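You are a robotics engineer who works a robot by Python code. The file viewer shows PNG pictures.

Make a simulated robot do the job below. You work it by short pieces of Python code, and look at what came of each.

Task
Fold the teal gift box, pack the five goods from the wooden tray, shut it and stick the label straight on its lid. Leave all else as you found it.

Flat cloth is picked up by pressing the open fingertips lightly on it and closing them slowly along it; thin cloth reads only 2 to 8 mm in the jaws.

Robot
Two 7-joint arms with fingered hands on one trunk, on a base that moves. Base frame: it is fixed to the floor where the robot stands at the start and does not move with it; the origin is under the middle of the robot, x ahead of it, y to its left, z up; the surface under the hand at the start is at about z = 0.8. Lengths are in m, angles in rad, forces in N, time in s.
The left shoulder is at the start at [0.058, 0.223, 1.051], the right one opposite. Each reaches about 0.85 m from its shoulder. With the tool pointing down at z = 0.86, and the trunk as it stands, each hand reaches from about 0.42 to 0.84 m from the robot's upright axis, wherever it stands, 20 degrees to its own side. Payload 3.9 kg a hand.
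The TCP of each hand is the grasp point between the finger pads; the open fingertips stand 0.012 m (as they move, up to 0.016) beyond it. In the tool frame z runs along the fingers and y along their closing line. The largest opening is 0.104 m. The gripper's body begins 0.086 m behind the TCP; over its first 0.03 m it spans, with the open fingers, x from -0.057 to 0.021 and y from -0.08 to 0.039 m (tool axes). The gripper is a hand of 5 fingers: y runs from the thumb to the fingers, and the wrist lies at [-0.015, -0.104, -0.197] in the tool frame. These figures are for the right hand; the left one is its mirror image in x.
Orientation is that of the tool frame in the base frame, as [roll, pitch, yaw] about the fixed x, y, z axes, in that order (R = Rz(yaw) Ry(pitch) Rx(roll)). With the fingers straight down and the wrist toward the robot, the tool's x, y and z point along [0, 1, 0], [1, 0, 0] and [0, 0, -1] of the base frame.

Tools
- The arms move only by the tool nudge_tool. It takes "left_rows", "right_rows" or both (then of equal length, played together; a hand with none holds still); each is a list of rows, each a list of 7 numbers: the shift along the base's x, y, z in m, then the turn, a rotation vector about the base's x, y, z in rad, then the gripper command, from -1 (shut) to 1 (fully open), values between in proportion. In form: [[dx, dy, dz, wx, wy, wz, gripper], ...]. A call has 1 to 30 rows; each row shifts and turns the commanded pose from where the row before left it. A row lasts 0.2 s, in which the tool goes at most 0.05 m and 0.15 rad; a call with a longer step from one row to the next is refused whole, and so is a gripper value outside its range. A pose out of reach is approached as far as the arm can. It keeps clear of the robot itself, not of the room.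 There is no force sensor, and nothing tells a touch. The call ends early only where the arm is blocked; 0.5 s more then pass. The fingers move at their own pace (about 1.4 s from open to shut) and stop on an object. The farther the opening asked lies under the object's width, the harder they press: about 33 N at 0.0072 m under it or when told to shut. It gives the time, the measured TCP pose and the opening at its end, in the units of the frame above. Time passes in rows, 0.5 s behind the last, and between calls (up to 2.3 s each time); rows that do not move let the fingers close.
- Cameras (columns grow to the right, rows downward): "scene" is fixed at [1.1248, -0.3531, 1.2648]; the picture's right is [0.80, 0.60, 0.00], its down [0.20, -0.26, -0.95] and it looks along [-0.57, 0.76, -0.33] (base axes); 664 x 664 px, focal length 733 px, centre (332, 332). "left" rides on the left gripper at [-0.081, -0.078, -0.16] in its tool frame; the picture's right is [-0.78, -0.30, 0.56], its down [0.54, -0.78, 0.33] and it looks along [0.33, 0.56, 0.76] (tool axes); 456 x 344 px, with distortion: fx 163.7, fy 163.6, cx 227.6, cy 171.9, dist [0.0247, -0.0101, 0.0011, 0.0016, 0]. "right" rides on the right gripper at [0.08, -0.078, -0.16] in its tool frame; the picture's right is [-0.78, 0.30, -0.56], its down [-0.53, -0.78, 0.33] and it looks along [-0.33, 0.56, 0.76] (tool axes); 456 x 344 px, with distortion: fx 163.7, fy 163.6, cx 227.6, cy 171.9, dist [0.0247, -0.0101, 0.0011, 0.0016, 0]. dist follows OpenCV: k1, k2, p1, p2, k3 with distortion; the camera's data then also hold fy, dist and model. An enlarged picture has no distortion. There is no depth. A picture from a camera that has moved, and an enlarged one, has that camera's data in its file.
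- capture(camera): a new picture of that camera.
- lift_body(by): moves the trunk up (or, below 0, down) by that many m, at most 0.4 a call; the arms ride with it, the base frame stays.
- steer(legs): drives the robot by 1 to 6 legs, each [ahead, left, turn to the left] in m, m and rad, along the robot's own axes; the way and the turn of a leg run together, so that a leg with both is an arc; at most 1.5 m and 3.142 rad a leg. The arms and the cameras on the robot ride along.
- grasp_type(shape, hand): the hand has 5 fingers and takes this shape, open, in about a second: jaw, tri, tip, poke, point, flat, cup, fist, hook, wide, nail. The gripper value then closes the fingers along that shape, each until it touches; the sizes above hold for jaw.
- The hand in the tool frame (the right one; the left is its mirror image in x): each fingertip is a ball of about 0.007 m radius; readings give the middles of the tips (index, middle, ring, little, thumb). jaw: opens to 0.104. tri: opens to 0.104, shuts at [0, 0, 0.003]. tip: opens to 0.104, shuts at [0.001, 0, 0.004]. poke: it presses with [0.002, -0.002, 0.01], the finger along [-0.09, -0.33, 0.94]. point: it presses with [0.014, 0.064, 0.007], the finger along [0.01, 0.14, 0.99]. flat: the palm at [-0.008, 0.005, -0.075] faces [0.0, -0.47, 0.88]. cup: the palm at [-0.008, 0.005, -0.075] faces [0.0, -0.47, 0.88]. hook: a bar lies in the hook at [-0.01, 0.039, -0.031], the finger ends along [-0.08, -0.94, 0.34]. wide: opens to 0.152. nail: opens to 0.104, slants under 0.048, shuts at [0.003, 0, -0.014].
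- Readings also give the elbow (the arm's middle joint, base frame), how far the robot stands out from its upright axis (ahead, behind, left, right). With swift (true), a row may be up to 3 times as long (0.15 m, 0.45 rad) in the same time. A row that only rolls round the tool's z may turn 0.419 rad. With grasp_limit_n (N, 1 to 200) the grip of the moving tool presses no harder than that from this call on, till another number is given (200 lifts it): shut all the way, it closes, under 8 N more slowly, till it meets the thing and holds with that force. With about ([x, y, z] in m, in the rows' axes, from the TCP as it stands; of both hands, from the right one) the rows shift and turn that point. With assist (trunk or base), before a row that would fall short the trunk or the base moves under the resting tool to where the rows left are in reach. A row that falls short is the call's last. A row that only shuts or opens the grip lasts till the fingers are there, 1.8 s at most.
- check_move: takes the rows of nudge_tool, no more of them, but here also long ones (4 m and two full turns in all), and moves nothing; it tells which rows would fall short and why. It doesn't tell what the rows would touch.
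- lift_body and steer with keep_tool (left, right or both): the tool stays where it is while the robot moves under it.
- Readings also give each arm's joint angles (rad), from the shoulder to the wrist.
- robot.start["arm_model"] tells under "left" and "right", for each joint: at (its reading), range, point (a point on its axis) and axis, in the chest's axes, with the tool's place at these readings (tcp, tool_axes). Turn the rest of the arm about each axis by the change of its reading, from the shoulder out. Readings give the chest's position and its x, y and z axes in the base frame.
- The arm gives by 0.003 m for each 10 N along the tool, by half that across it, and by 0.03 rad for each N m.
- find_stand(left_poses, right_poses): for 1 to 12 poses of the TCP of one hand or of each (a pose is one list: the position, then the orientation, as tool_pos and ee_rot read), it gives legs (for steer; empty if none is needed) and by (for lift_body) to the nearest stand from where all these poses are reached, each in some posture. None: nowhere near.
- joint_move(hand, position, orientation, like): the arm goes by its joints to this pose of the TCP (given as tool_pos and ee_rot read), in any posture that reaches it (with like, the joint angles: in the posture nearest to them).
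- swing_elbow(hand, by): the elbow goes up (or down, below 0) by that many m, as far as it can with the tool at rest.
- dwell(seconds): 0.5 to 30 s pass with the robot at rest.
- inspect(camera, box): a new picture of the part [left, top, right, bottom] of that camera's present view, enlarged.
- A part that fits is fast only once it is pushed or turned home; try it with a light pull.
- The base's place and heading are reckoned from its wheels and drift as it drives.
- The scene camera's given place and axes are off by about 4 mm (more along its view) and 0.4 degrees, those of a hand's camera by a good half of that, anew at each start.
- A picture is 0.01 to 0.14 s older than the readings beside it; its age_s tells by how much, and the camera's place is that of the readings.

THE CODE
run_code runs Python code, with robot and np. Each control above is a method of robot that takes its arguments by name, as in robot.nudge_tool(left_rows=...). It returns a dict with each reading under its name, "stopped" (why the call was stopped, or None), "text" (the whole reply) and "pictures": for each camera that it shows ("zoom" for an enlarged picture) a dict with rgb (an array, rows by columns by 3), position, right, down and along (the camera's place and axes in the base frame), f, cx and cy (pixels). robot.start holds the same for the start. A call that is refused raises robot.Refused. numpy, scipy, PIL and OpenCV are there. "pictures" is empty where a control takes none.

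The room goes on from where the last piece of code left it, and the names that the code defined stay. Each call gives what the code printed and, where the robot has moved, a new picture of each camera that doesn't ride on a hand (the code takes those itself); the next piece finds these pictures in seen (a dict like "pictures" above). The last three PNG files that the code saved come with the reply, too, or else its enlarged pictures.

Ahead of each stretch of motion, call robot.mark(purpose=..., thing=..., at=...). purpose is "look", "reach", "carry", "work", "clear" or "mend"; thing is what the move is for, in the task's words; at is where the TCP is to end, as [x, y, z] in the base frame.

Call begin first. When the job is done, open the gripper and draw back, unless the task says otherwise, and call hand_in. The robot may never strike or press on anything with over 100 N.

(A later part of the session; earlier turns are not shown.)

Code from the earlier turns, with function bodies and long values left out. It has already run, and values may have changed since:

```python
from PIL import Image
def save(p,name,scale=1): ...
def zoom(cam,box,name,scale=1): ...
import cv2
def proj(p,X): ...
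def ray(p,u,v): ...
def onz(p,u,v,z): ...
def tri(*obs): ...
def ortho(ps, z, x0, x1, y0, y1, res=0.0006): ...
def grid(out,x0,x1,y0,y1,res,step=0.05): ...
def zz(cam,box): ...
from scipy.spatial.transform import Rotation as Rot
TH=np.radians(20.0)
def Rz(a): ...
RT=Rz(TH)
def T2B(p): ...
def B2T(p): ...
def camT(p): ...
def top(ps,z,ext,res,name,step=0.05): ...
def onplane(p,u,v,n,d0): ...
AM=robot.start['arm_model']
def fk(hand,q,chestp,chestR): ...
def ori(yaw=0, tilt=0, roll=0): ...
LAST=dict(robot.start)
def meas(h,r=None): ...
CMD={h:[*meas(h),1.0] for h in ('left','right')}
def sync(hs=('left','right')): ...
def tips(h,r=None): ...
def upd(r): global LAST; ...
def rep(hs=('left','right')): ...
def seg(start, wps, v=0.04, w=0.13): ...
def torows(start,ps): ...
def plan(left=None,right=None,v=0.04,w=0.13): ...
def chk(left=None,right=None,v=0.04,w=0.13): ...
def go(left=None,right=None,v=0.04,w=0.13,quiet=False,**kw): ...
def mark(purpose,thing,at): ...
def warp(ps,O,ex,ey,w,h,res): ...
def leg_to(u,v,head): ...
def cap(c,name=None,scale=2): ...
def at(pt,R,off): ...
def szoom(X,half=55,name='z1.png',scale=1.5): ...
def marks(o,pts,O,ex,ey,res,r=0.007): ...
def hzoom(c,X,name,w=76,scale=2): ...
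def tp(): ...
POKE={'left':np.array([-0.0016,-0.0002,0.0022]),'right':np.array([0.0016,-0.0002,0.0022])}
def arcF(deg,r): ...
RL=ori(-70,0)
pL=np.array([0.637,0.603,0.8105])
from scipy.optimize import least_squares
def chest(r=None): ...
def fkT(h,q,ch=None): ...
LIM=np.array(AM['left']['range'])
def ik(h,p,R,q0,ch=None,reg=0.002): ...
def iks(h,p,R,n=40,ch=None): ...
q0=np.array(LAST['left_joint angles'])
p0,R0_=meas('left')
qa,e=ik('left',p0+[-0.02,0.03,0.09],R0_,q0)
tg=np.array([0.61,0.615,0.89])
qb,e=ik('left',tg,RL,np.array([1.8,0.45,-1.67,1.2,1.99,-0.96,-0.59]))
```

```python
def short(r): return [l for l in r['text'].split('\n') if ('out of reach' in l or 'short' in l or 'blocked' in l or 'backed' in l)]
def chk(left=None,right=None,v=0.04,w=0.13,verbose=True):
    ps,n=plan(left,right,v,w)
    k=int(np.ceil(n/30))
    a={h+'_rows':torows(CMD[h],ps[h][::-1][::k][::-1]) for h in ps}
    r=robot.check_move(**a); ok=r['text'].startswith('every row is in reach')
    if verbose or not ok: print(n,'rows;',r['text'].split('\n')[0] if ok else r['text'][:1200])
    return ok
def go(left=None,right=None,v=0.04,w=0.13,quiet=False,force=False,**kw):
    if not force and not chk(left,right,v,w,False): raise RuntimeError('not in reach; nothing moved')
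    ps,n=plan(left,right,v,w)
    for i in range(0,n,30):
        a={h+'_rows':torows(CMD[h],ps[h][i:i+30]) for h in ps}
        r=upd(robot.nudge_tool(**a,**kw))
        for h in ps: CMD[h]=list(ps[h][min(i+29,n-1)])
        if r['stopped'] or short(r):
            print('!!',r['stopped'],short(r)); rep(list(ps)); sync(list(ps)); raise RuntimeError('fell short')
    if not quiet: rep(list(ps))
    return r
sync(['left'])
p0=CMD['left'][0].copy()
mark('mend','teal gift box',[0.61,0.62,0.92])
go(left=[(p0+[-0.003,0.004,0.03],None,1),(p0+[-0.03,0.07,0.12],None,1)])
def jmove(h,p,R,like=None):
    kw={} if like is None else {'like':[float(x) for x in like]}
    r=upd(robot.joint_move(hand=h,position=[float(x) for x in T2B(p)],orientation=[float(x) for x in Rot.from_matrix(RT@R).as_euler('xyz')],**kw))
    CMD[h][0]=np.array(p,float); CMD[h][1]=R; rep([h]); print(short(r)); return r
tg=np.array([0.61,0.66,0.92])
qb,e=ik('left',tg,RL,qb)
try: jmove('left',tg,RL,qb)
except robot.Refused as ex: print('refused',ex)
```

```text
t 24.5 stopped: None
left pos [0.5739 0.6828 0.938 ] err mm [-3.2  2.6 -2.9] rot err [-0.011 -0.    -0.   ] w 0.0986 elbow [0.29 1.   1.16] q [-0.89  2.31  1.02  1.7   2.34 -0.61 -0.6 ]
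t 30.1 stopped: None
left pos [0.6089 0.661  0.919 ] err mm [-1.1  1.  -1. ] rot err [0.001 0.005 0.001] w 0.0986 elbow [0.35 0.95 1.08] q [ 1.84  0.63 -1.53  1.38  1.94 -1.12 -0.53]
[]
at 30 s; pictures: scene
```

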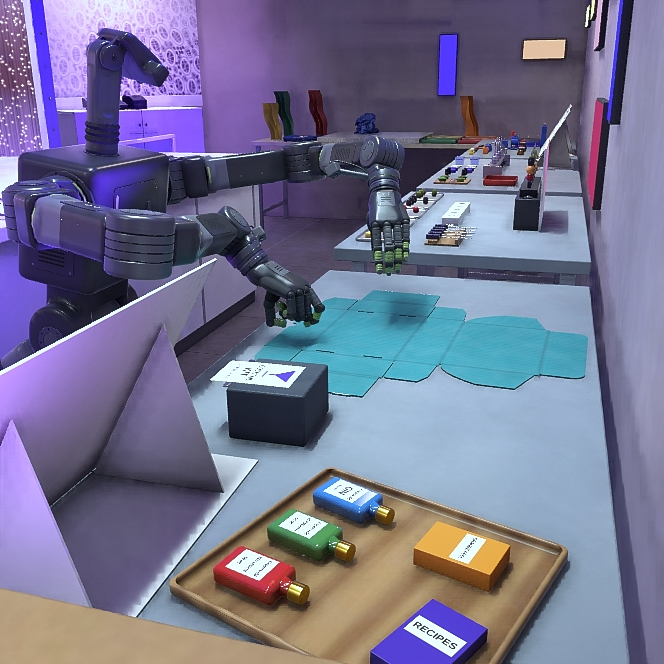

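```python
ZT=0.8005; TK=0.0026
def Hrot(p,ax,deg):
    R=Rot.from_rotvec(np.array(ax,float)*np.radians(deg)).as_matrix(); H=np.eye(4); H[:3,:3]=R; H[:3,3]=np.array(p)-R@np.array(p); return H
A=0.0842;B=0.1295;HW=0.078
def panels(st):
    g=lambda k:st.get(k,0.)
    H0=np.eye(4); H0[:3,:3]=Rz(np.radians(g('yaw')))@Rot.from_euler('yx',[-g('pitch'),g('roll')],degrees=True).as_matrix(); H0[:3,3]=[st['u'],st['v'],ZT+TK/2+g('dz')]
    out={}
    def add(n,H,poly): out[n]=(np.array([[a,b,0,1] for a,b in poly])@H.T)[:,:3]
    add('base',H0,[(-A,-B),(A,-B),(A,B),(-A,B)])
    HF=H0@Hrot([-A,0,0],[0,1,0],g('F')); HB=H0@Hrot([A,0,0],[0,-1,0],g('Bk'))
    W=0.1275
    add('front',HF,[(-A,-W),(-A,W),(-A-HW,W),(-A-HW,0.011),(-A-HW+0.011,0),(-A-HW,-0.011),(-A-HW,-W)])
    add('back',HB,[(A,-W),(A,W),(A+HW,W),(A+HW,-W)])
    a1=A+HW; a2=a1+0.164; HL=HB@Hrot([a1,0,0],[0,-1,0],g('Lid')); WL=0.1195
    add('lid',HL,[(a1,-WL),(a1,WL),(a2,WL),(a2,-WL)])
    add('tuck',HL@Hrot([a2,0,0],[0,-1,0],g('T')),[(a2,-0.115),(a2,0.115),(a2+0.052,0.115),(a2+0.066,0.109),(a2+0.072,0.095),(a2+0.072,-0.095),(a2+0.066,-0.109),(a2+0.052,-0.115)])
    for s,n in ((1,'L'),(-1,'R')):
        for t,Hh,m in ((-1,HF,'F'),(1,HB,'B')):
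            add('ear'+m+n,Hh@Hrot([0,s*W,0],[s,0,0],g('e'+m+n)),[(t*(A+a),s*(W+b)) for a,b in [(0.004,0),(0.004,0.076),(0.007,0.079),(0.062,0.079),(0.073,0.053),(0.0755,0)]])
        add('dust'+n,HL@Hrot([0,s*WL,0],[s,0,0],g('D'+n)),[(a1+a,s*(WL+b)) for a,b in [(0.003,0),(0.008,0.016),(0.02,0.034),(0.043,0.053),(0.071,0.069),(0.133,0.069),(0.158,0)]])
        H1=H0@Hrot([0,s*B,0],[s,0,0],g('S'+n)); b1=B+0.0795; b2=b1+0.007; b3=b2+0.076
        add('out'+n,H1,[(-0.086,s*B),(0.086,s*B),(0.086,s*b1),(-0.086,s*b1)])
        H2=H1@Hrot([0,s*b1,0],[s,0,0],g('I'+n)/2)@Hrot([0,s*b2,0],[s,0,0],g('I'+n)/2)
        add('in'+n,H2,[(-0.082,s*b2),(0.082,s*b2),(0.079,s*b3),(0.059,s*b3),(0.058,s*(b3+0.003)),(0.031,s*(b3+0.003)),(0.03,s*b3),(-0.03,s*b3),(-0.031,s*(b3+0.003)),(-0.058,s*(b3+0.003)),(-0.059,s*b3),(-0.079,s*b3)])
        for t in (1,-1): add('slot%s%d'%(n,t),H0,[(t*0.028,s*0.1225),(t*0.061,s*0.1225),(t*0.061,s*0.127),(t*0.028,s*0.127)])
    return out
def bx(st,a,b,z): 
    return np.array([st['u'],st['v'],0])+Rz(np.radians(st.get('yaw',0)))@np.array([a,b,0])+[0,0,z]
SOFF=np.array([0.006,0.008,0.0])  # scene camera shows things this far off the robot's frame
def camS(p):
    q=camT(p)
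    if abs(q['position'][2]-1.2648)<1e-3 and abs(np.linalg.norm(p['position'][:2]-np.array([1.1248,-0.3531])))<1e-3: q['position']=q['position']-SOFF
    return q
def overlay(p,st,name,scale=2,only=None,pts=None):
    im=np.array(Image.fromarray(np.asarray(p['rgb']).astype(np.uint8)).resize((int(p['rgb'].shape[1]*scale),int(p['rgb'].shape[0]*scale)),Image.LANCZOS)); q=camS(p)
    for n,poly in panels(st).items():
        if only and n not in only: continue
        for i in range(len(poly)):
            L_=np.linspace(poly[i],poly[(i+1)%len(poly)],12); uv,z_=proj(q,L_)
            d=L_-q['position']; ok=(z_>0.02)&(z_/np.linalg.norm(d,axis=1)>0.42)
            if ok.all(): cv2.polylines(im,[np.round(uv*scale*16-8).astype(np.int32)],False,(255,60,0),1,cv2.LINE_AA,4)
    for X in (pts if pts is not None else []):
        uv,_=proj(q,X); cv2.circle(im,tuple(int(x) for x in uv*scale),3,(255,255,0),-1)
    Image.fromarray(im).save(name)
BX=dict(u=0.611,v=0.566,yaw=-2.1)
pL=bx(BX,0.01,0.052,0.8105)
mark('reach','teal gift box',pL)
go(left=[(pL+[0,0,0.012],RL,1),(pL,RL,1,3)])
print(tips('left').round(4))
overlay(zz('scene',[240,210,600,450]),BX,'z1.png',1.5); overlay(cap('left'),BX,'z2.png'); overlay(cap('right'),BX,'z3.png')
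```

```text
t 31.5 stopped: None
left pos [0.6234 0.6173 0.8139] err mm [ 0.5 -0.3  3.4] rot err [-0.011 -0.004  0.003] w 0.098 elbow [0.37 0.92 1.04] q [ 1.69  0.52 -1.61  1.3   1.87 -0.91 -0.56]
[[0.638  0.56   0.8114]
 [0.6543 0.5661 0.8103]
 [0.6703 0.571  0.8136]
 [0.6831 0.5782 0.8336]
 [0.6031 0.6723 0.8107]]
at 32 s; pictures: scene, z1.png, z2.png, z3.png
```

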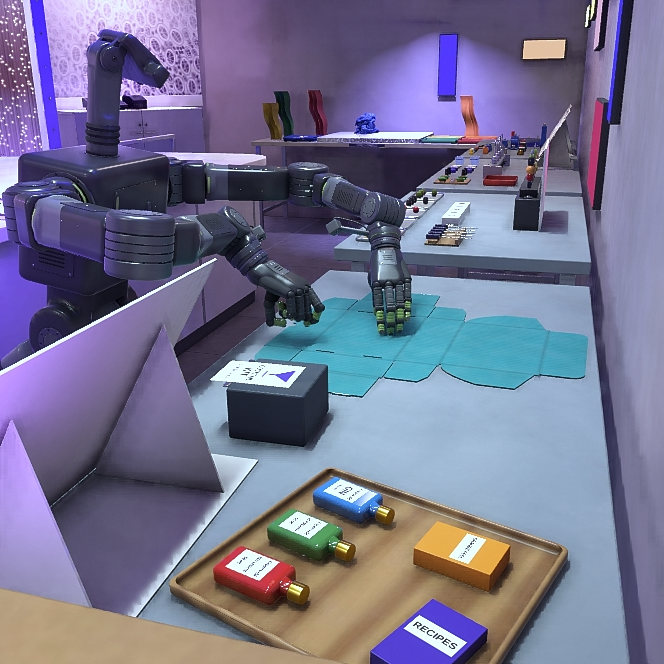

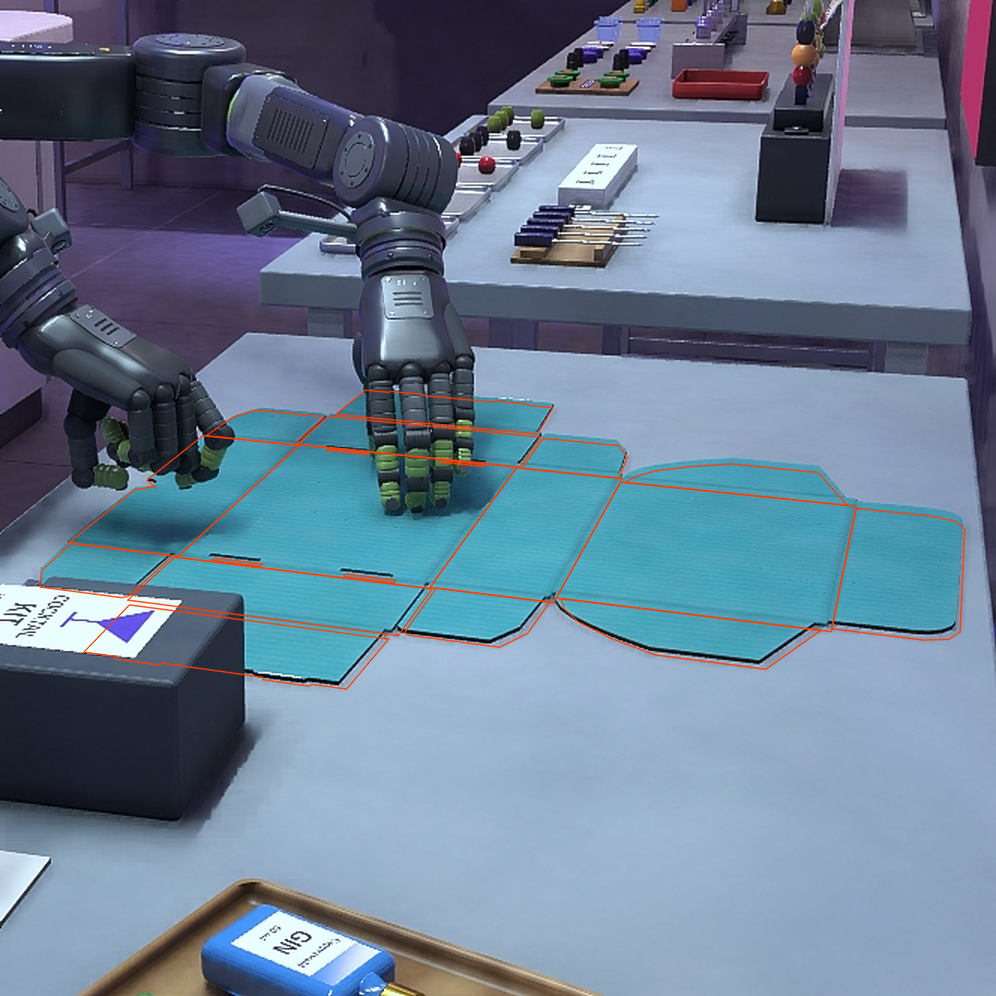

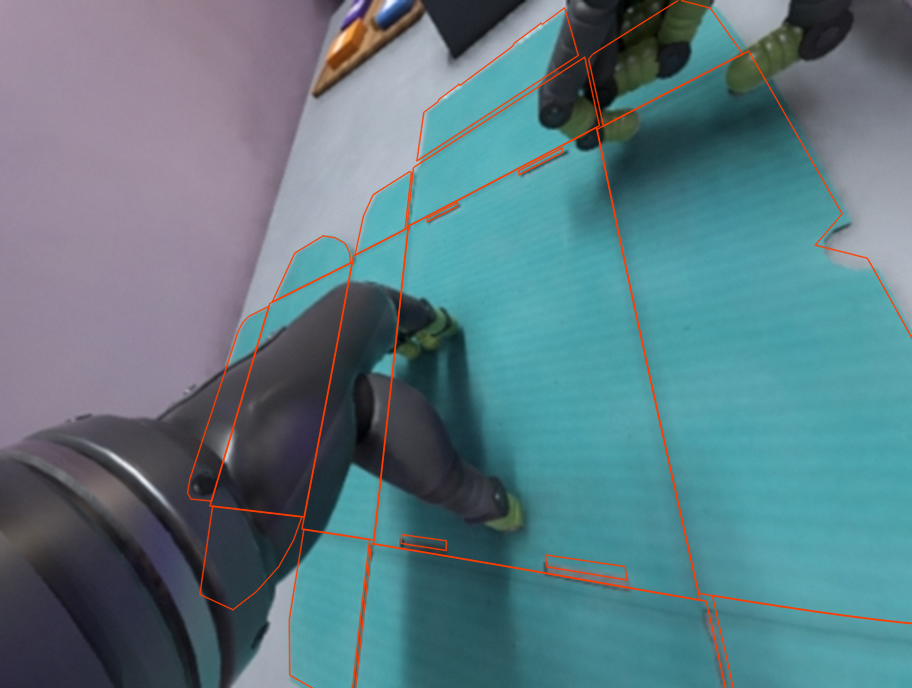

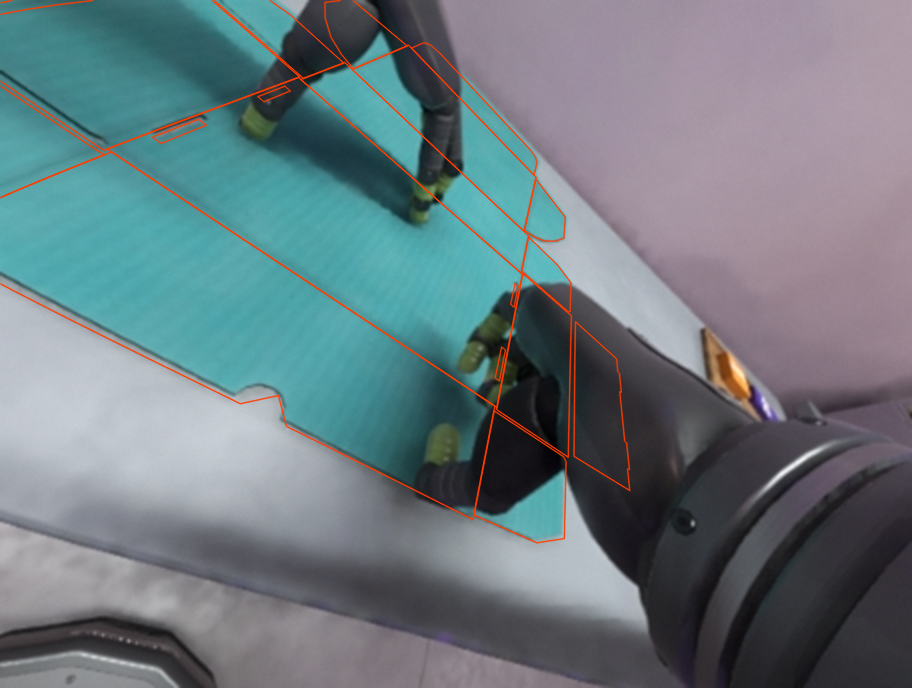

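```python
def rob(): 
    x,y,h=LAST['robot x, y, heading']; p=B2T([x,y,0]); return p[0],p[1],np.degrees(h-TH)
def ride(fn):
    # keep the commanded poses in step with a move of the base
    u0,v0,h0=rob(); r=upd(fn()); u1,v1,h1=rob(); Rr_=Rz(np.radians(h1-h0))
    for h in CMD:
        CMD[h][0]=Rr_@(CMD[h][0]-[u0,v0,0])+[u1,v1,0]; CMD[h][1]=Rr_@CMD[h][1]
    print(rob(),r['stopped'],short(r)); return r
u0,v0,h0=rob(); print(u0,v0,h0)
lg=leg_to(u0-0.166,v0+0.012,h0+1.8)
mark('carry','teal gift box',CMD['left'][0]+[-0.166,0.03,0])
ride(lambda: robot.steer(legs=[lg])); rep()
BX=dict(u=0.445,v=0.60,yaw=-0.2)
overlay(zz('scene',[160,210,520,450]),BX,'z1.png',1.5); overlay(cap('left'),BX,'z2.png'); overlay(cap('right'),BX,'z3.png')
```

```text
0.019633527969133566 0.551866564107199 0.1681143886049769
(np.float64(-0.13747926392884313), np.float64(0.5640362240047917), np.float64(1.6005088764320363)) None []
t 34.2 stopped: None
left pos [0.4621 0.646  0.8137] err mm [-1.8  1.2  3.2] rot err [-0.015 -0.006  0.003] w 0.0985 elbow [0.2  0.95 1.03] q [ 1.68  0.52 -1.61  1.3   1.88 -0.91 -0.57]
right pos [0.3333 0.5201 0.8217] err mm [-0.3  3.7  0.1] rot err [-0.     0.001  0.005] w 0.0346 elbow [0.22 0.21 1.04] q [ 1.73  0.53 -1.72  2.19 -2.42  1.56 -1.41]
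at 34 s; pictures: scene, z1.png, z2.png, z3.png
```

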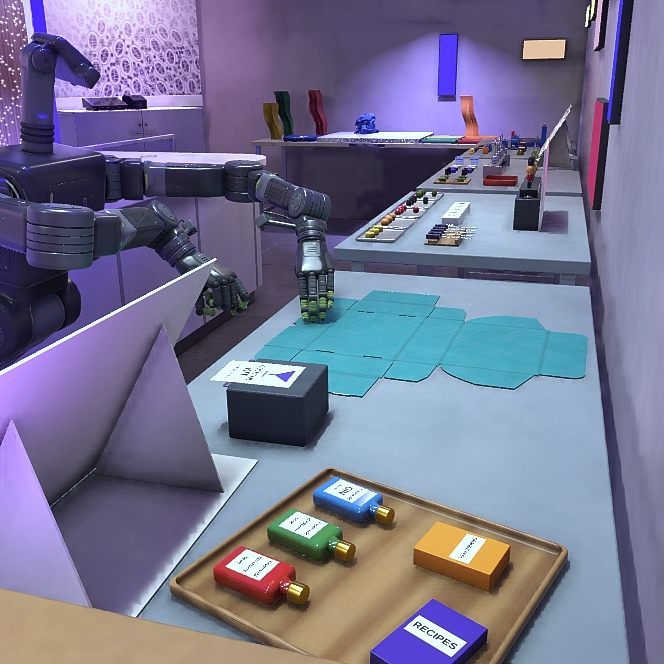

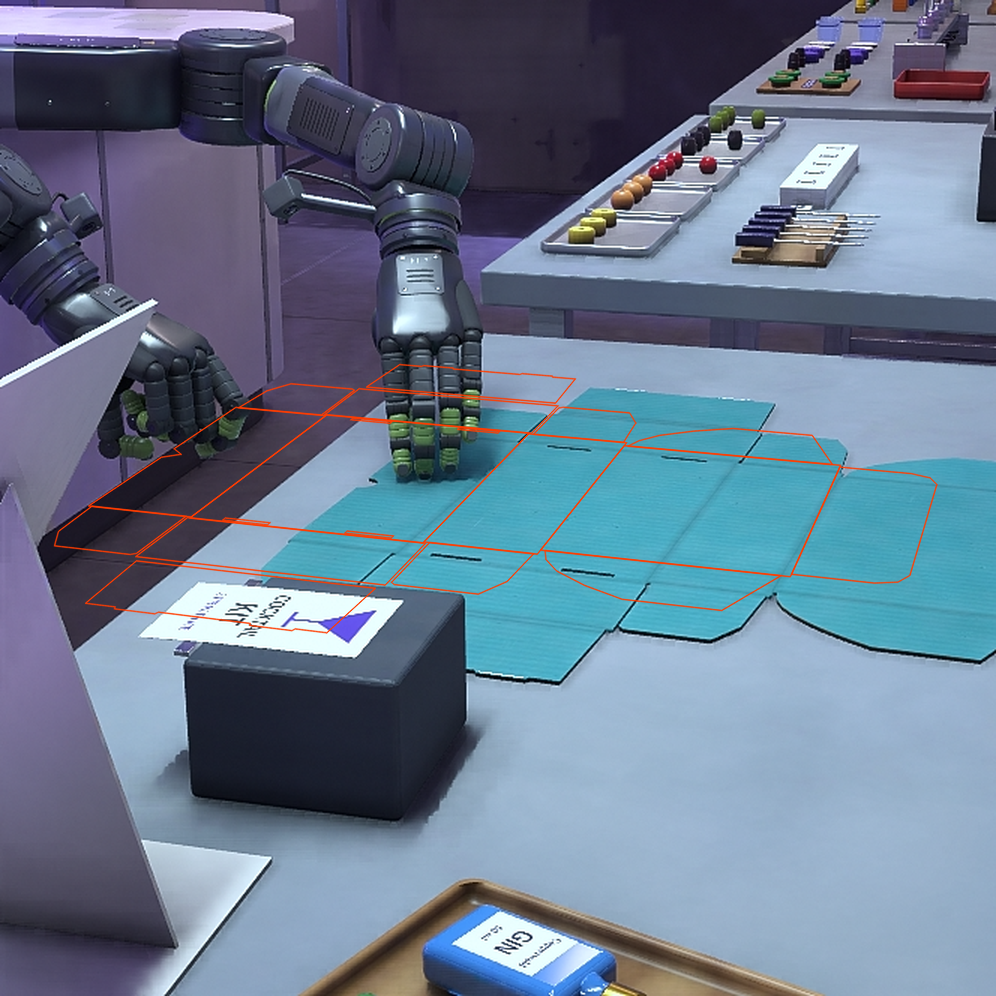

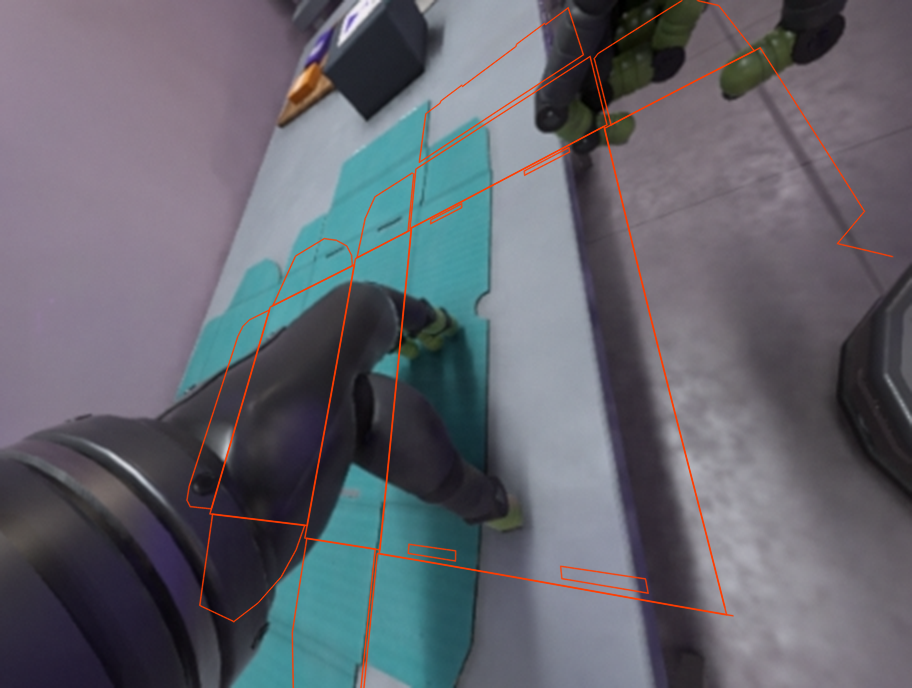

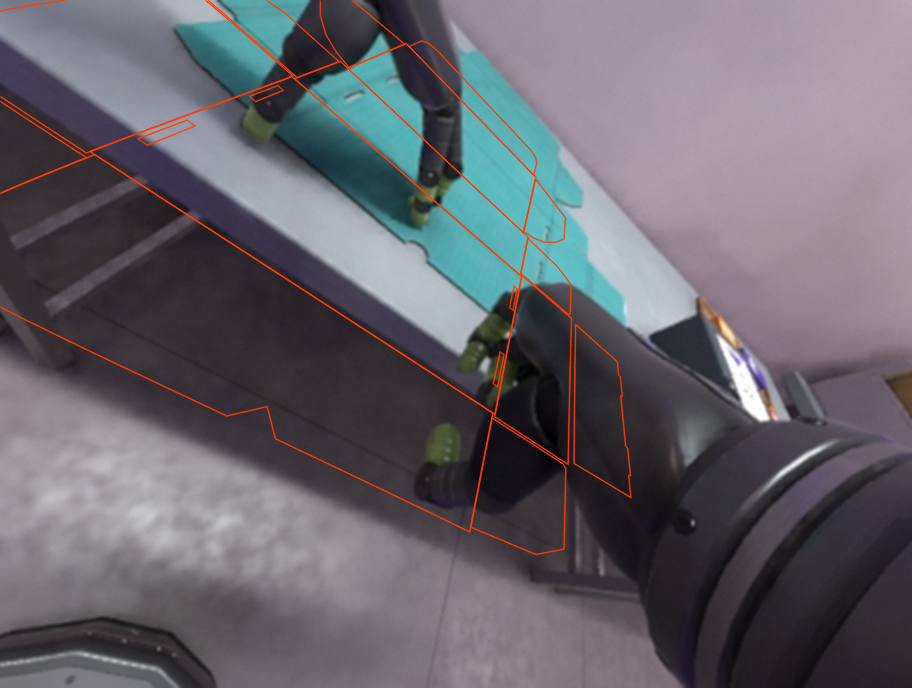

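```python
BX=dict(u=0.611,v=0.569,yaw=-2.0)
POINT={'right':np.array([0.014,0.063,0.0]),'left':np.array([-0.014,0.063,0.0])}
def pose6(p,R): return [float(x) for x in (*T2B(p),*Rot.from_matrix(RT@R).as_euler('xyz'))]
eL=bx(BX,0.097,0.25,0.808); eR=bx(BX,0.097,-0.25,0.808); print(eL,eR)
for nm,off,tilt in (('point',POINT,10),('poke',POKE,28),('jaw',{'left':[0.011,0.059,0.004],'right':[-0.011,0.059,0.004]},-4)):
    Ro=ori(0,tilt)
    for h,e in (('left',eL),('right',eR)):
        q,err=ik(h,at(e,Ro,off[h]),Ro,np.array(LAST[h+'_joint angles'])); print(nm,h,q.round(2),round(err,4))
    r=robot.find_stand(left_poses=[pose6(at(eL,Ro,off['left']),Ro)],right_poses=[pose6(at(eR,Ro,off['right']),Ro)]); print(r['text'])
Ro=ori(0,-4)
chk(right=[(at(eR,Ro,[0,0.024,-0.014])+[0,0,0.05],Ro,None)])
```

```text
[0.71666578 0.81546246 0.808     ] [0.69921604 0.31576704 0.808     ]
point left [ 1.68  0.35 -1.8   0.62  1.45 -0.59  0.41] 0.0001
point right [ 1.61  0.57 -1.59  0.93 -2.05  0.71 -2.52] 0.0001
legs: [[0.075, 0.0, 0.0]]
by: -0.1
poke left [ 1.58  0.15 -1.81  0.23  1.62 -0.23  0.19] 0.0004
poke right [ 1.66  0.45 -1.89  0.77 -2.45  0.33 -1.94] 0.0001
legs: [[0.075, 0.0, 0.0]]
by: -0.1
jaw left [ 1.69  0.08 -1.75  0.13  1.73 -0.87  0.03] 0.0177
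jaw right [ 1.64  0.28 -1.32  0.43 -1.92  1.01 -2.94] 0.0004
legs: [[0.15, 0.0, 0.0]]
by: 0.0
10 rows; right hand would fall short: row 10 (row 10: joint 7 at its end (1 is at the shoulder); short by 0.03 m and 0.017 rad; the last pose is in reach with the trunk moved by -0.1 m; with assist the robot looks for a place from which the rows are in reach)
right fingertips at the last pose, as now bent (base frame): [[0.547, 0.541, 0.858], [0.527, 0.522, 0.892], [0.53, 0.506, 0.901], [0.533, 0.495, 0.908], [0.501, 0.524, 0.863]]
at 34 s; pictures: scene
```

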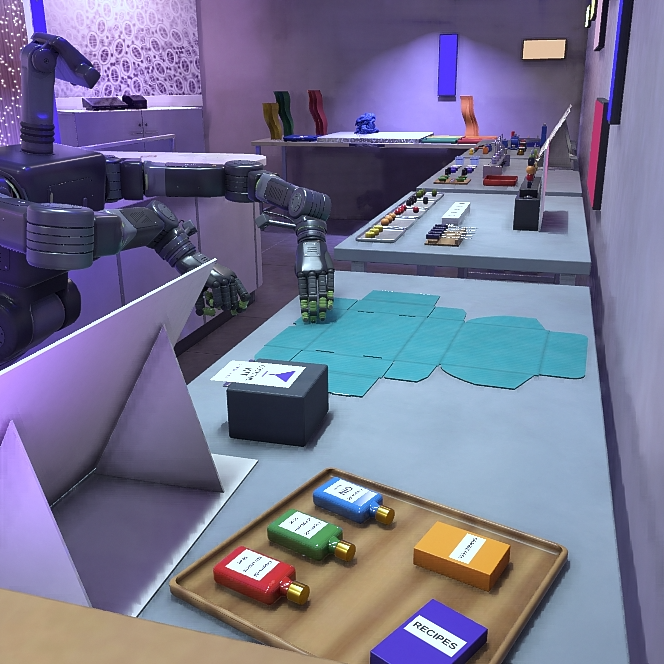

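```python
qR=np.array(LAST['right_joint angles'])
Ro=ori(0,10)
pre=at(eR+[0,0,0.085],Ro,POINT['right'])
qb,e=ik('right',pre,Ro,np.array([1.6,0.5,-1.6,0.9,1.1,-0.7,0.6])); print('end',qb.round(2),e,pre)
for mid,Rm in (([0.56,0.38,0.92],ori(10,30)),([0.52,0.42,0.92],ori(20,40)),([0.45,0.45,0.93],ori(20,30)),([0.36,0.5,0.92],ori(0,7))):
    qa,e=ik('right',np.array(mid),Rm,qR); print('mid',qa.round(2),round(e,4))
    for s_ in np.linspace(0,1,6):
        p,R,pts=fkT('right',qa+(qb-qa)*s_); print('   ',p.round(2),pts[5].round(2),pts[3].round(2),R[:,2].round(2))
```

```text
end [ 1.75  0.59 -1.56  0.97  1.17 -0.85  0.56] 5.082479634560774e-06 [0.63717315 0.30176704 0.88206016]
mid [ 1.84  0.85 -1.74  1.68 -2.59  0.73 -1.89] 0.0
    [0.56 0.38 0.92] [0.38 0.33 1.04] [0.17 0.12 1.07] [ 0.49  0.09 -0.87]
    [0.55 0.47 0.95] [0.41 0.33 1.04] [0.18 0.13 1.07] [ 0.19  0.87 -0.46]
    [0.6  0.47 1.06] [0.43 0.32 1.05] [0.19 0.14 1.06] [0.46 0.78 0.43]
    [0.68 0.36 1.08] [0.46 0.31 1.06] [0.2  0.16 1.06] [ 0.87 -0.1   0.48]
    [0.69 0.27 0.99] [0.48 0.3  1.06] [0.21 0.17 1.06] [ 0.74 -0.55 -0.39]
    [0.64 0.3  0.88] [0.5  0.29 1.06] [0.21 0.18 1.05] [ 0.17  0.   -0.98]
mid [ 1.36  0.91 -1.23  1.87 -2.83  0.68 -2.05] 0.0002
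    [0.52 0.42 0.92] [0.33 0.34 1.  ] [0.14 0.1  0.98] [ 0.6   0.22 -0.77]
    [0.5  0.5  0.95] [0.37 0.33 1.  ] [0.16 0.12 0.99] [ 0.14  0.92 -0.36]
    [0.57 0.48 1.04] [0.41 0.32 1.01] [0.17 0.13 1.  ] [0.37 0.77 0.51]
    [0.66 0.37 1.05] [0.45 0.31 1.02] [0.19 0.15 1.01] [ 0.86 -0.09  0.5 ]
    [0.69 0.28 0.96] [0.48 0.3  1.04] [0.2  0.17 1.03] [ 0.74 -0.53 -0.4 ]
    [0.64 0.3  0.88] [0.5  0.29 1.06] [0.21 0.18 1.05] [ 0.17  0.   -0.98]
mid [ 1.84  0.93 -1.7   2.09 -2.64  0.88 -1.83] 0.0
    [0.45 0.45 0.93] [0.28 0.37 1.05] [0.15 0.1  1.07] [ 0.47  0.17 -0.87]
    [0.44 0.53 0.95] [0.33 0.36 1.05] [0.16 0.11 1.07] [-0.01  0.86 -0.51]
    [0.51 0.53 1.05] [0.39 0.35 1.06] [0.18 0.13 1.06] [0.3  0.88 0.38]
    [0.63 0.42 1.09] [0.43 0.33 1.06] [0.19 0.15 1.06] [0.88 0.06 0.47]
    [0.68 0.3  0.99] [0.47 0.31 1.06] [0.2  0.17 1.06] [ 0.79 -0.48 -0.38]
    [0.64 0.3  0.88] [0.5  0.29 1.06] [0.21 0.18 1.05] [ 0.17  0.   -0.98]
mid [ 1.9   0.6  -1.56  2.13 -2.17  1.58 -1.59] 0.0
    [0.36 0.5  0.92] [0.23 0.48 1.1 ] [0.21 0.18 1.09] [ 0.12  0.   -0.99]
    [0.32 0.61 0.93] [0.3  0.47 1.1 ] [0.21 0.18 1.09] [-0.36  0.71 -0.6 ]
    [0.4  0.66 1.04] [0.37 0.44 1.1 ] [0.21 0.18 1.08] [0.07 0.97 0.23]
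    [0.58 0.56 1.1 ] [0.42 0.4  1.09] [0.21 0.18 1.07] [0.87 0.37 0.33]
    [0.68 0.4  1.02] [0.47 0.35 1.07] [0.21 0.18 1.06] [ 0.87 -0.24 -0.44]
    [0.64 0.3  0.88] [0.5  0.29 1.06] [0.21 0.18 1.05] [ 0.17  0.   -0.98]
at 34 s; pictures: none, as the robot has not moved
```

```python
preL=at(eL+[0,0,0.045],Ro,POINT['left'])
mark('reach','teal gift box',at(eL,Ro,POINT['left']))
go(left=[(CMD['left'][0]+[0,0,0.02],None,None,1),(preL+[-0.02,0,0.01],Ro,None)],right=[(CMD['right'][0]+[0.01,0,0.03],None,None,1),([0.47,0.43,0.93],ori(20,30),None,7)])
r=upd(robot.grasp_type(shape='point',hand='left')); r=upd(robot.grasp_type(shape='point',hand='right'))
try: jmove('right',pre,Ro,qb)
except robot.Refused as ex: print('refused',ex)
print(LAST['left_fingertips'],LAST['right_fingertips']); print(tips('left').round(3),tips('right').round(3))
overlay(cap('left'),BX,'z2.png'); overlay(cap('right'),BX,'z3.png')
```

```text
t 37.1 stopped: None
left pos [0.6323 0.8321 0.8544] err mm [-2.3  2.6  2.3] rot err [-0.001 -0.021  0.004] w 0.0984 elbow [0.2  0.94 1.07] q [ 1.8   0.51 -1.8   0.94  1.28 -0.69  0.63]
right pos [0.4713 0.4343 0.9308] err mm [1.3 4.3 0.8] rot err [-0.004 -0.     0.002] w 0.0346 elbow [0.14 0.1  1.07] q [ 1.8   0.95 -1.66  2.02 -2.6   0.81 -1.92]
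t 46.4 stopped: None
right pos [0.6378 0.302  0.883 ] err mm [0.7 0.2 0.9] rot err [ 0.002 -0.003 -0.001] w 0.0958 elbow [0.21 0.18 1.06] q [ 1.76  0.61 -1.57  1.    1.17 -0.85  0.58]
[]
[[-0.0136, 0.0619, -0.0003], [0.01, -0.007, -0.0575], [0.0242, -0.0105, -0.0626], [0.0368, -0.0106, -0.0659], [-0.0183, 0.0306, -0.0278]] [[0.0132, 0.0629, -0.0002], [-0.0098, -0.0061, -0.0563], [-0.0244, -0.0102, -0.0627], [-0.0371, -0.0096, -0.0674], [0.0175, 0.0304, -0.0275]]
[[0.694 0.82  0.868]
 [0.615 0.843 0.911]
 [0.611 0.857 0.915]
 [0.61  0.87  0.918]
 [0.658 0.815 0.889]] [[0.7   0.315 0.894]
 [0.622 0.292 0.937]
 [0.617 0.277 0.943]
 [0.616 0.265 0.948]
 [0.663 0.319 0.915]]
at 46 s; pictures: scene, z2.png, z3.png
```

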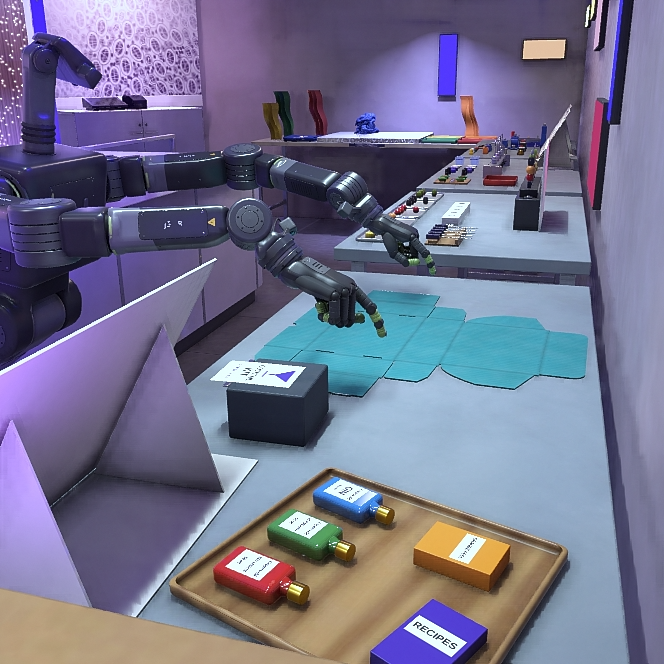

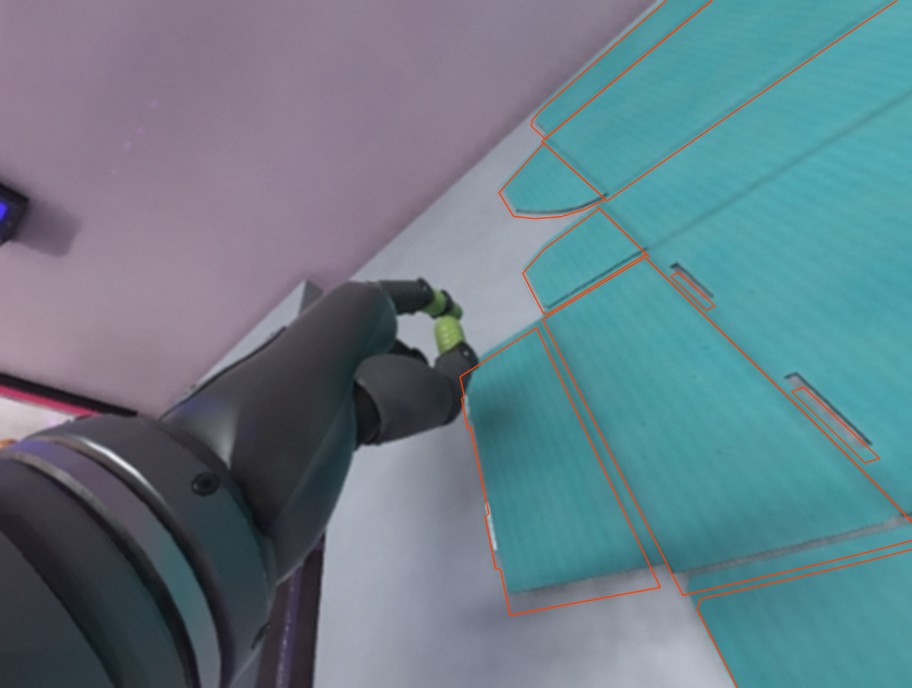

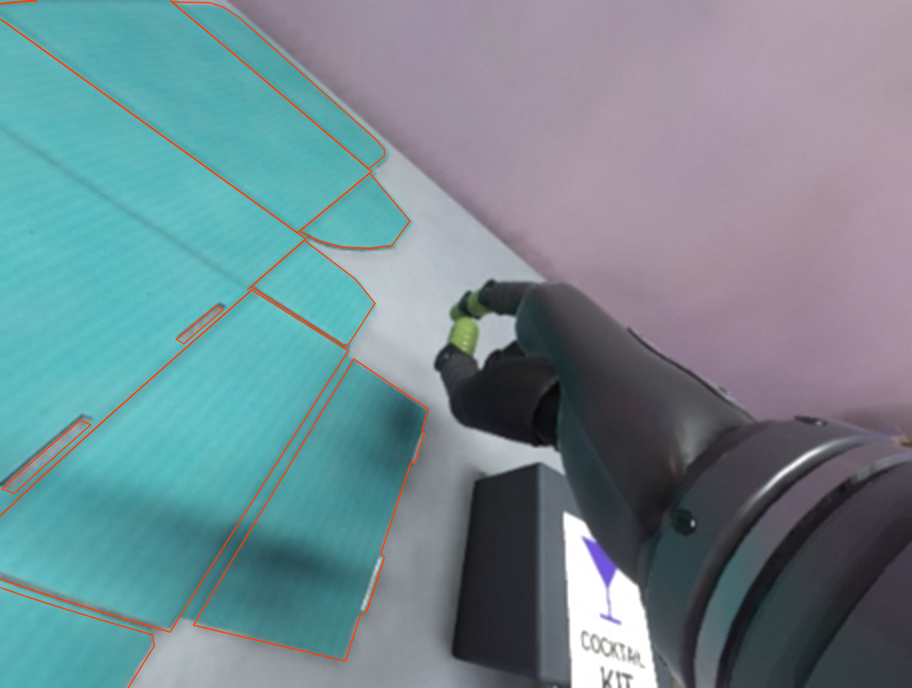

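```python
sync()
BX=dict(u=0.614,v=0.567,yaw=-2.6)
eL=bx(BX,0.099,0.25,0.8063); eR=bx(BX,0.099,-0.25,0.8063)
BXn=dict(u=0.445,v=0.595,yaw=0)
fL=bx(BXn,0.0865,0.25,0.8063); fR=bx(BXn,0.0865,-0.25,0.8063)
pl_=lambda e:at(e,Ro,POINT['left']); pr_=lambda e:at(e,Ro,POINT['right'])
mark('reach','teal gift box',pl_(eL))
go(left=[(pl_(eL+[0,0,0.015]),Ro,None,3),(pl_(eL),Ro,None,2)],right=[(pr_(eR+[0,0,0.015]),Ro,None,3),(pr_(eR),Ro,None,2)]); tp()
mark('carry','teal gift box',pl_(fL))
go(left=[(pl_(eL+[-0.014,0,0]),Ro,None,2),(pl_(fL),Ro,None,10)],right=[(pr_(eR+[-0.014,0,0]),Ro,None,2),(pr_(fR),Ro,None,10)]); tp()
BX=dict(BXn)
overlay(cap('left'),BX,'z2.png'); overlay(cap('right'),BX,'z3.png')
```

```text
t 48.6 stopped: None
left pos [0.6651 0.8243 0.7966] err mm [ 3.  -1.9  1.2] rot err [-0.001  0.003 -0.001] w 0.0963 elbow [0.23 0.88 1.02] q [ 1.66  0.3  -1.74  0.52  1.45 -0.61  0.33]
right pos [0.6382 0.2978 0.7963] err mm [-1.3 -1.   0.9] rot err [ 0.001  0.005 -0.002] w 0.0 elbow [0.21 0.19 1.01] q [ 1.61  0.58 -1.6   0.93  1.1  -0.7   0.62]
left idx [-0.0136, 0.0619, -0.0003] thumb [-0.0183, 0.0306, -0.0278] | world [0.7261 0.8107 0.8075] [0.6905 0.806  0.8292]
right idx [0.0132, 0.0629, -0.0002] thumb [0.0175, 0.0304, -0.0275] | world [0.7002 0.3108 0.8071] [0.6636 0.3152 0.8286]
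t 51.6 stopped: None
left pos [0.47   0.857  0.7975] err mm [ 0.5 -2.   2.1] rot err [ 0.    -0.     0.001] w 0.0963 elbow [0.1  1.05 1.06] q [ 1.82  0.97 -1.91  1.76  0.78 -0.79  1.17]
right pos [0.468  0.3293 0.7937] err mm [-1.5 -1.7 -1.7] rot err [-0.001  0.005 -0.003] w 0.096 elbow [0.13 0.09 1.02] q [ 1.6   0.98 -1.63  1.85  0.68 -1.    1.21]
left idx [-0.0132, 0.0616, -0.0003] thumb [-0.0183, 0.0306, -0.0278] | world [0.5306 0.8439 0.8085] [0.4953 0.8388 0.8302]
right idx [0.0132, 0.0629, -0.0002] thumb [0.0175, 0.0304, -0.0275] | world [0.53   0.3423 0.8045] [0.4933 0.3468 0.8259]
at 52 s; pictures: scene, z2.png, z3.png
```

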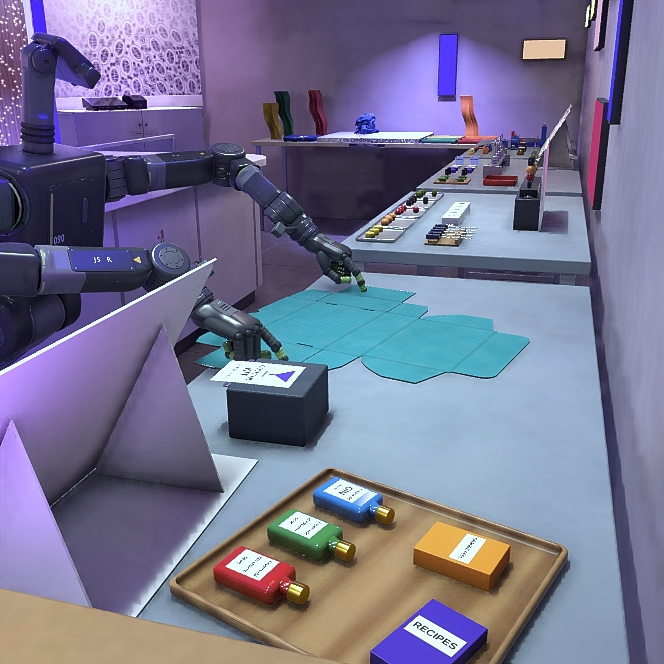

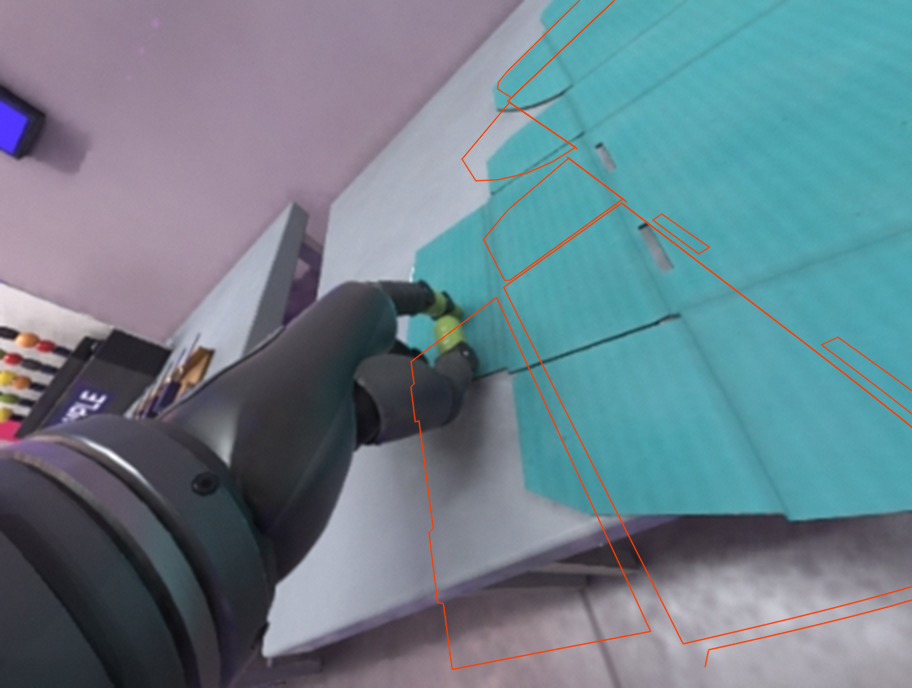

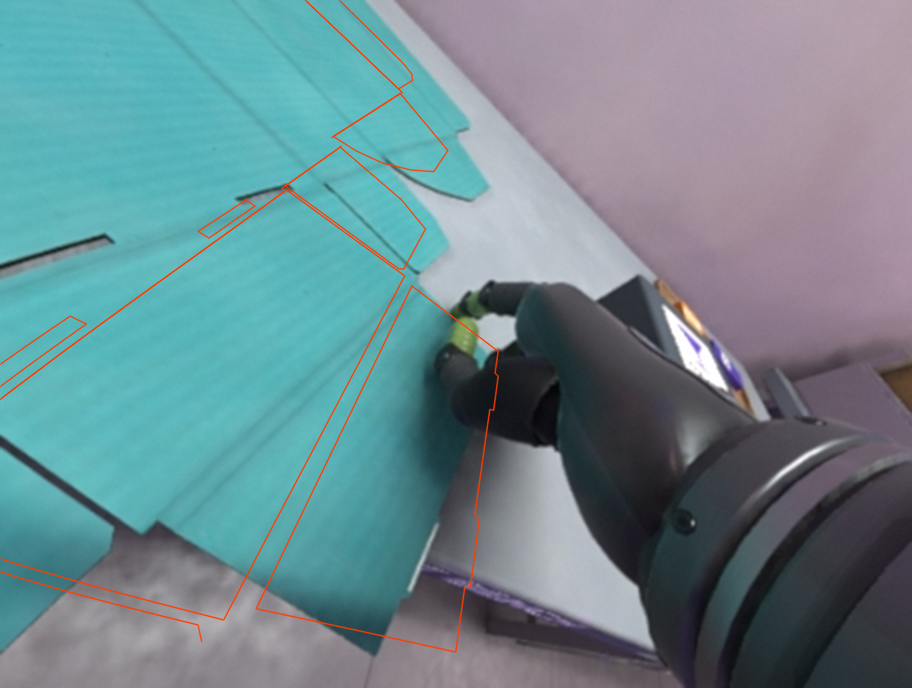

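```python
def teal(p):
    im=np.asarray(p['rgb']).astype(float); r_,g_,b_=im[...,0],im[...,1],im[...,2]
    return ((g_-r_)>0.22*g_)&((b_-r_)>0.15*b_)&(b_<1.35*g_)&(g_>25)
pl=cap('left'); pr=cap('right'); ps=zz('scene',[180,210,560,450])
ext=(0.25,1.0,0.2,0.95)
o=[ortho([camS(p)],0.803,*ext,0.0007) for p in (pl,pr,ps)]
m=o[0].copy(); m[:,560:]=o[1][:,560:]
Image.fromarray(grid(m,*ext,0.0007)).save('o.png'); Image.fromarray(grid(o[2],*ext,0.0007)).save('o2.png')
s=szoom(tips('left')[0],name='z1.png')
```

```text
at 52 s; pictures: o.png, o2.png, z1.png
```

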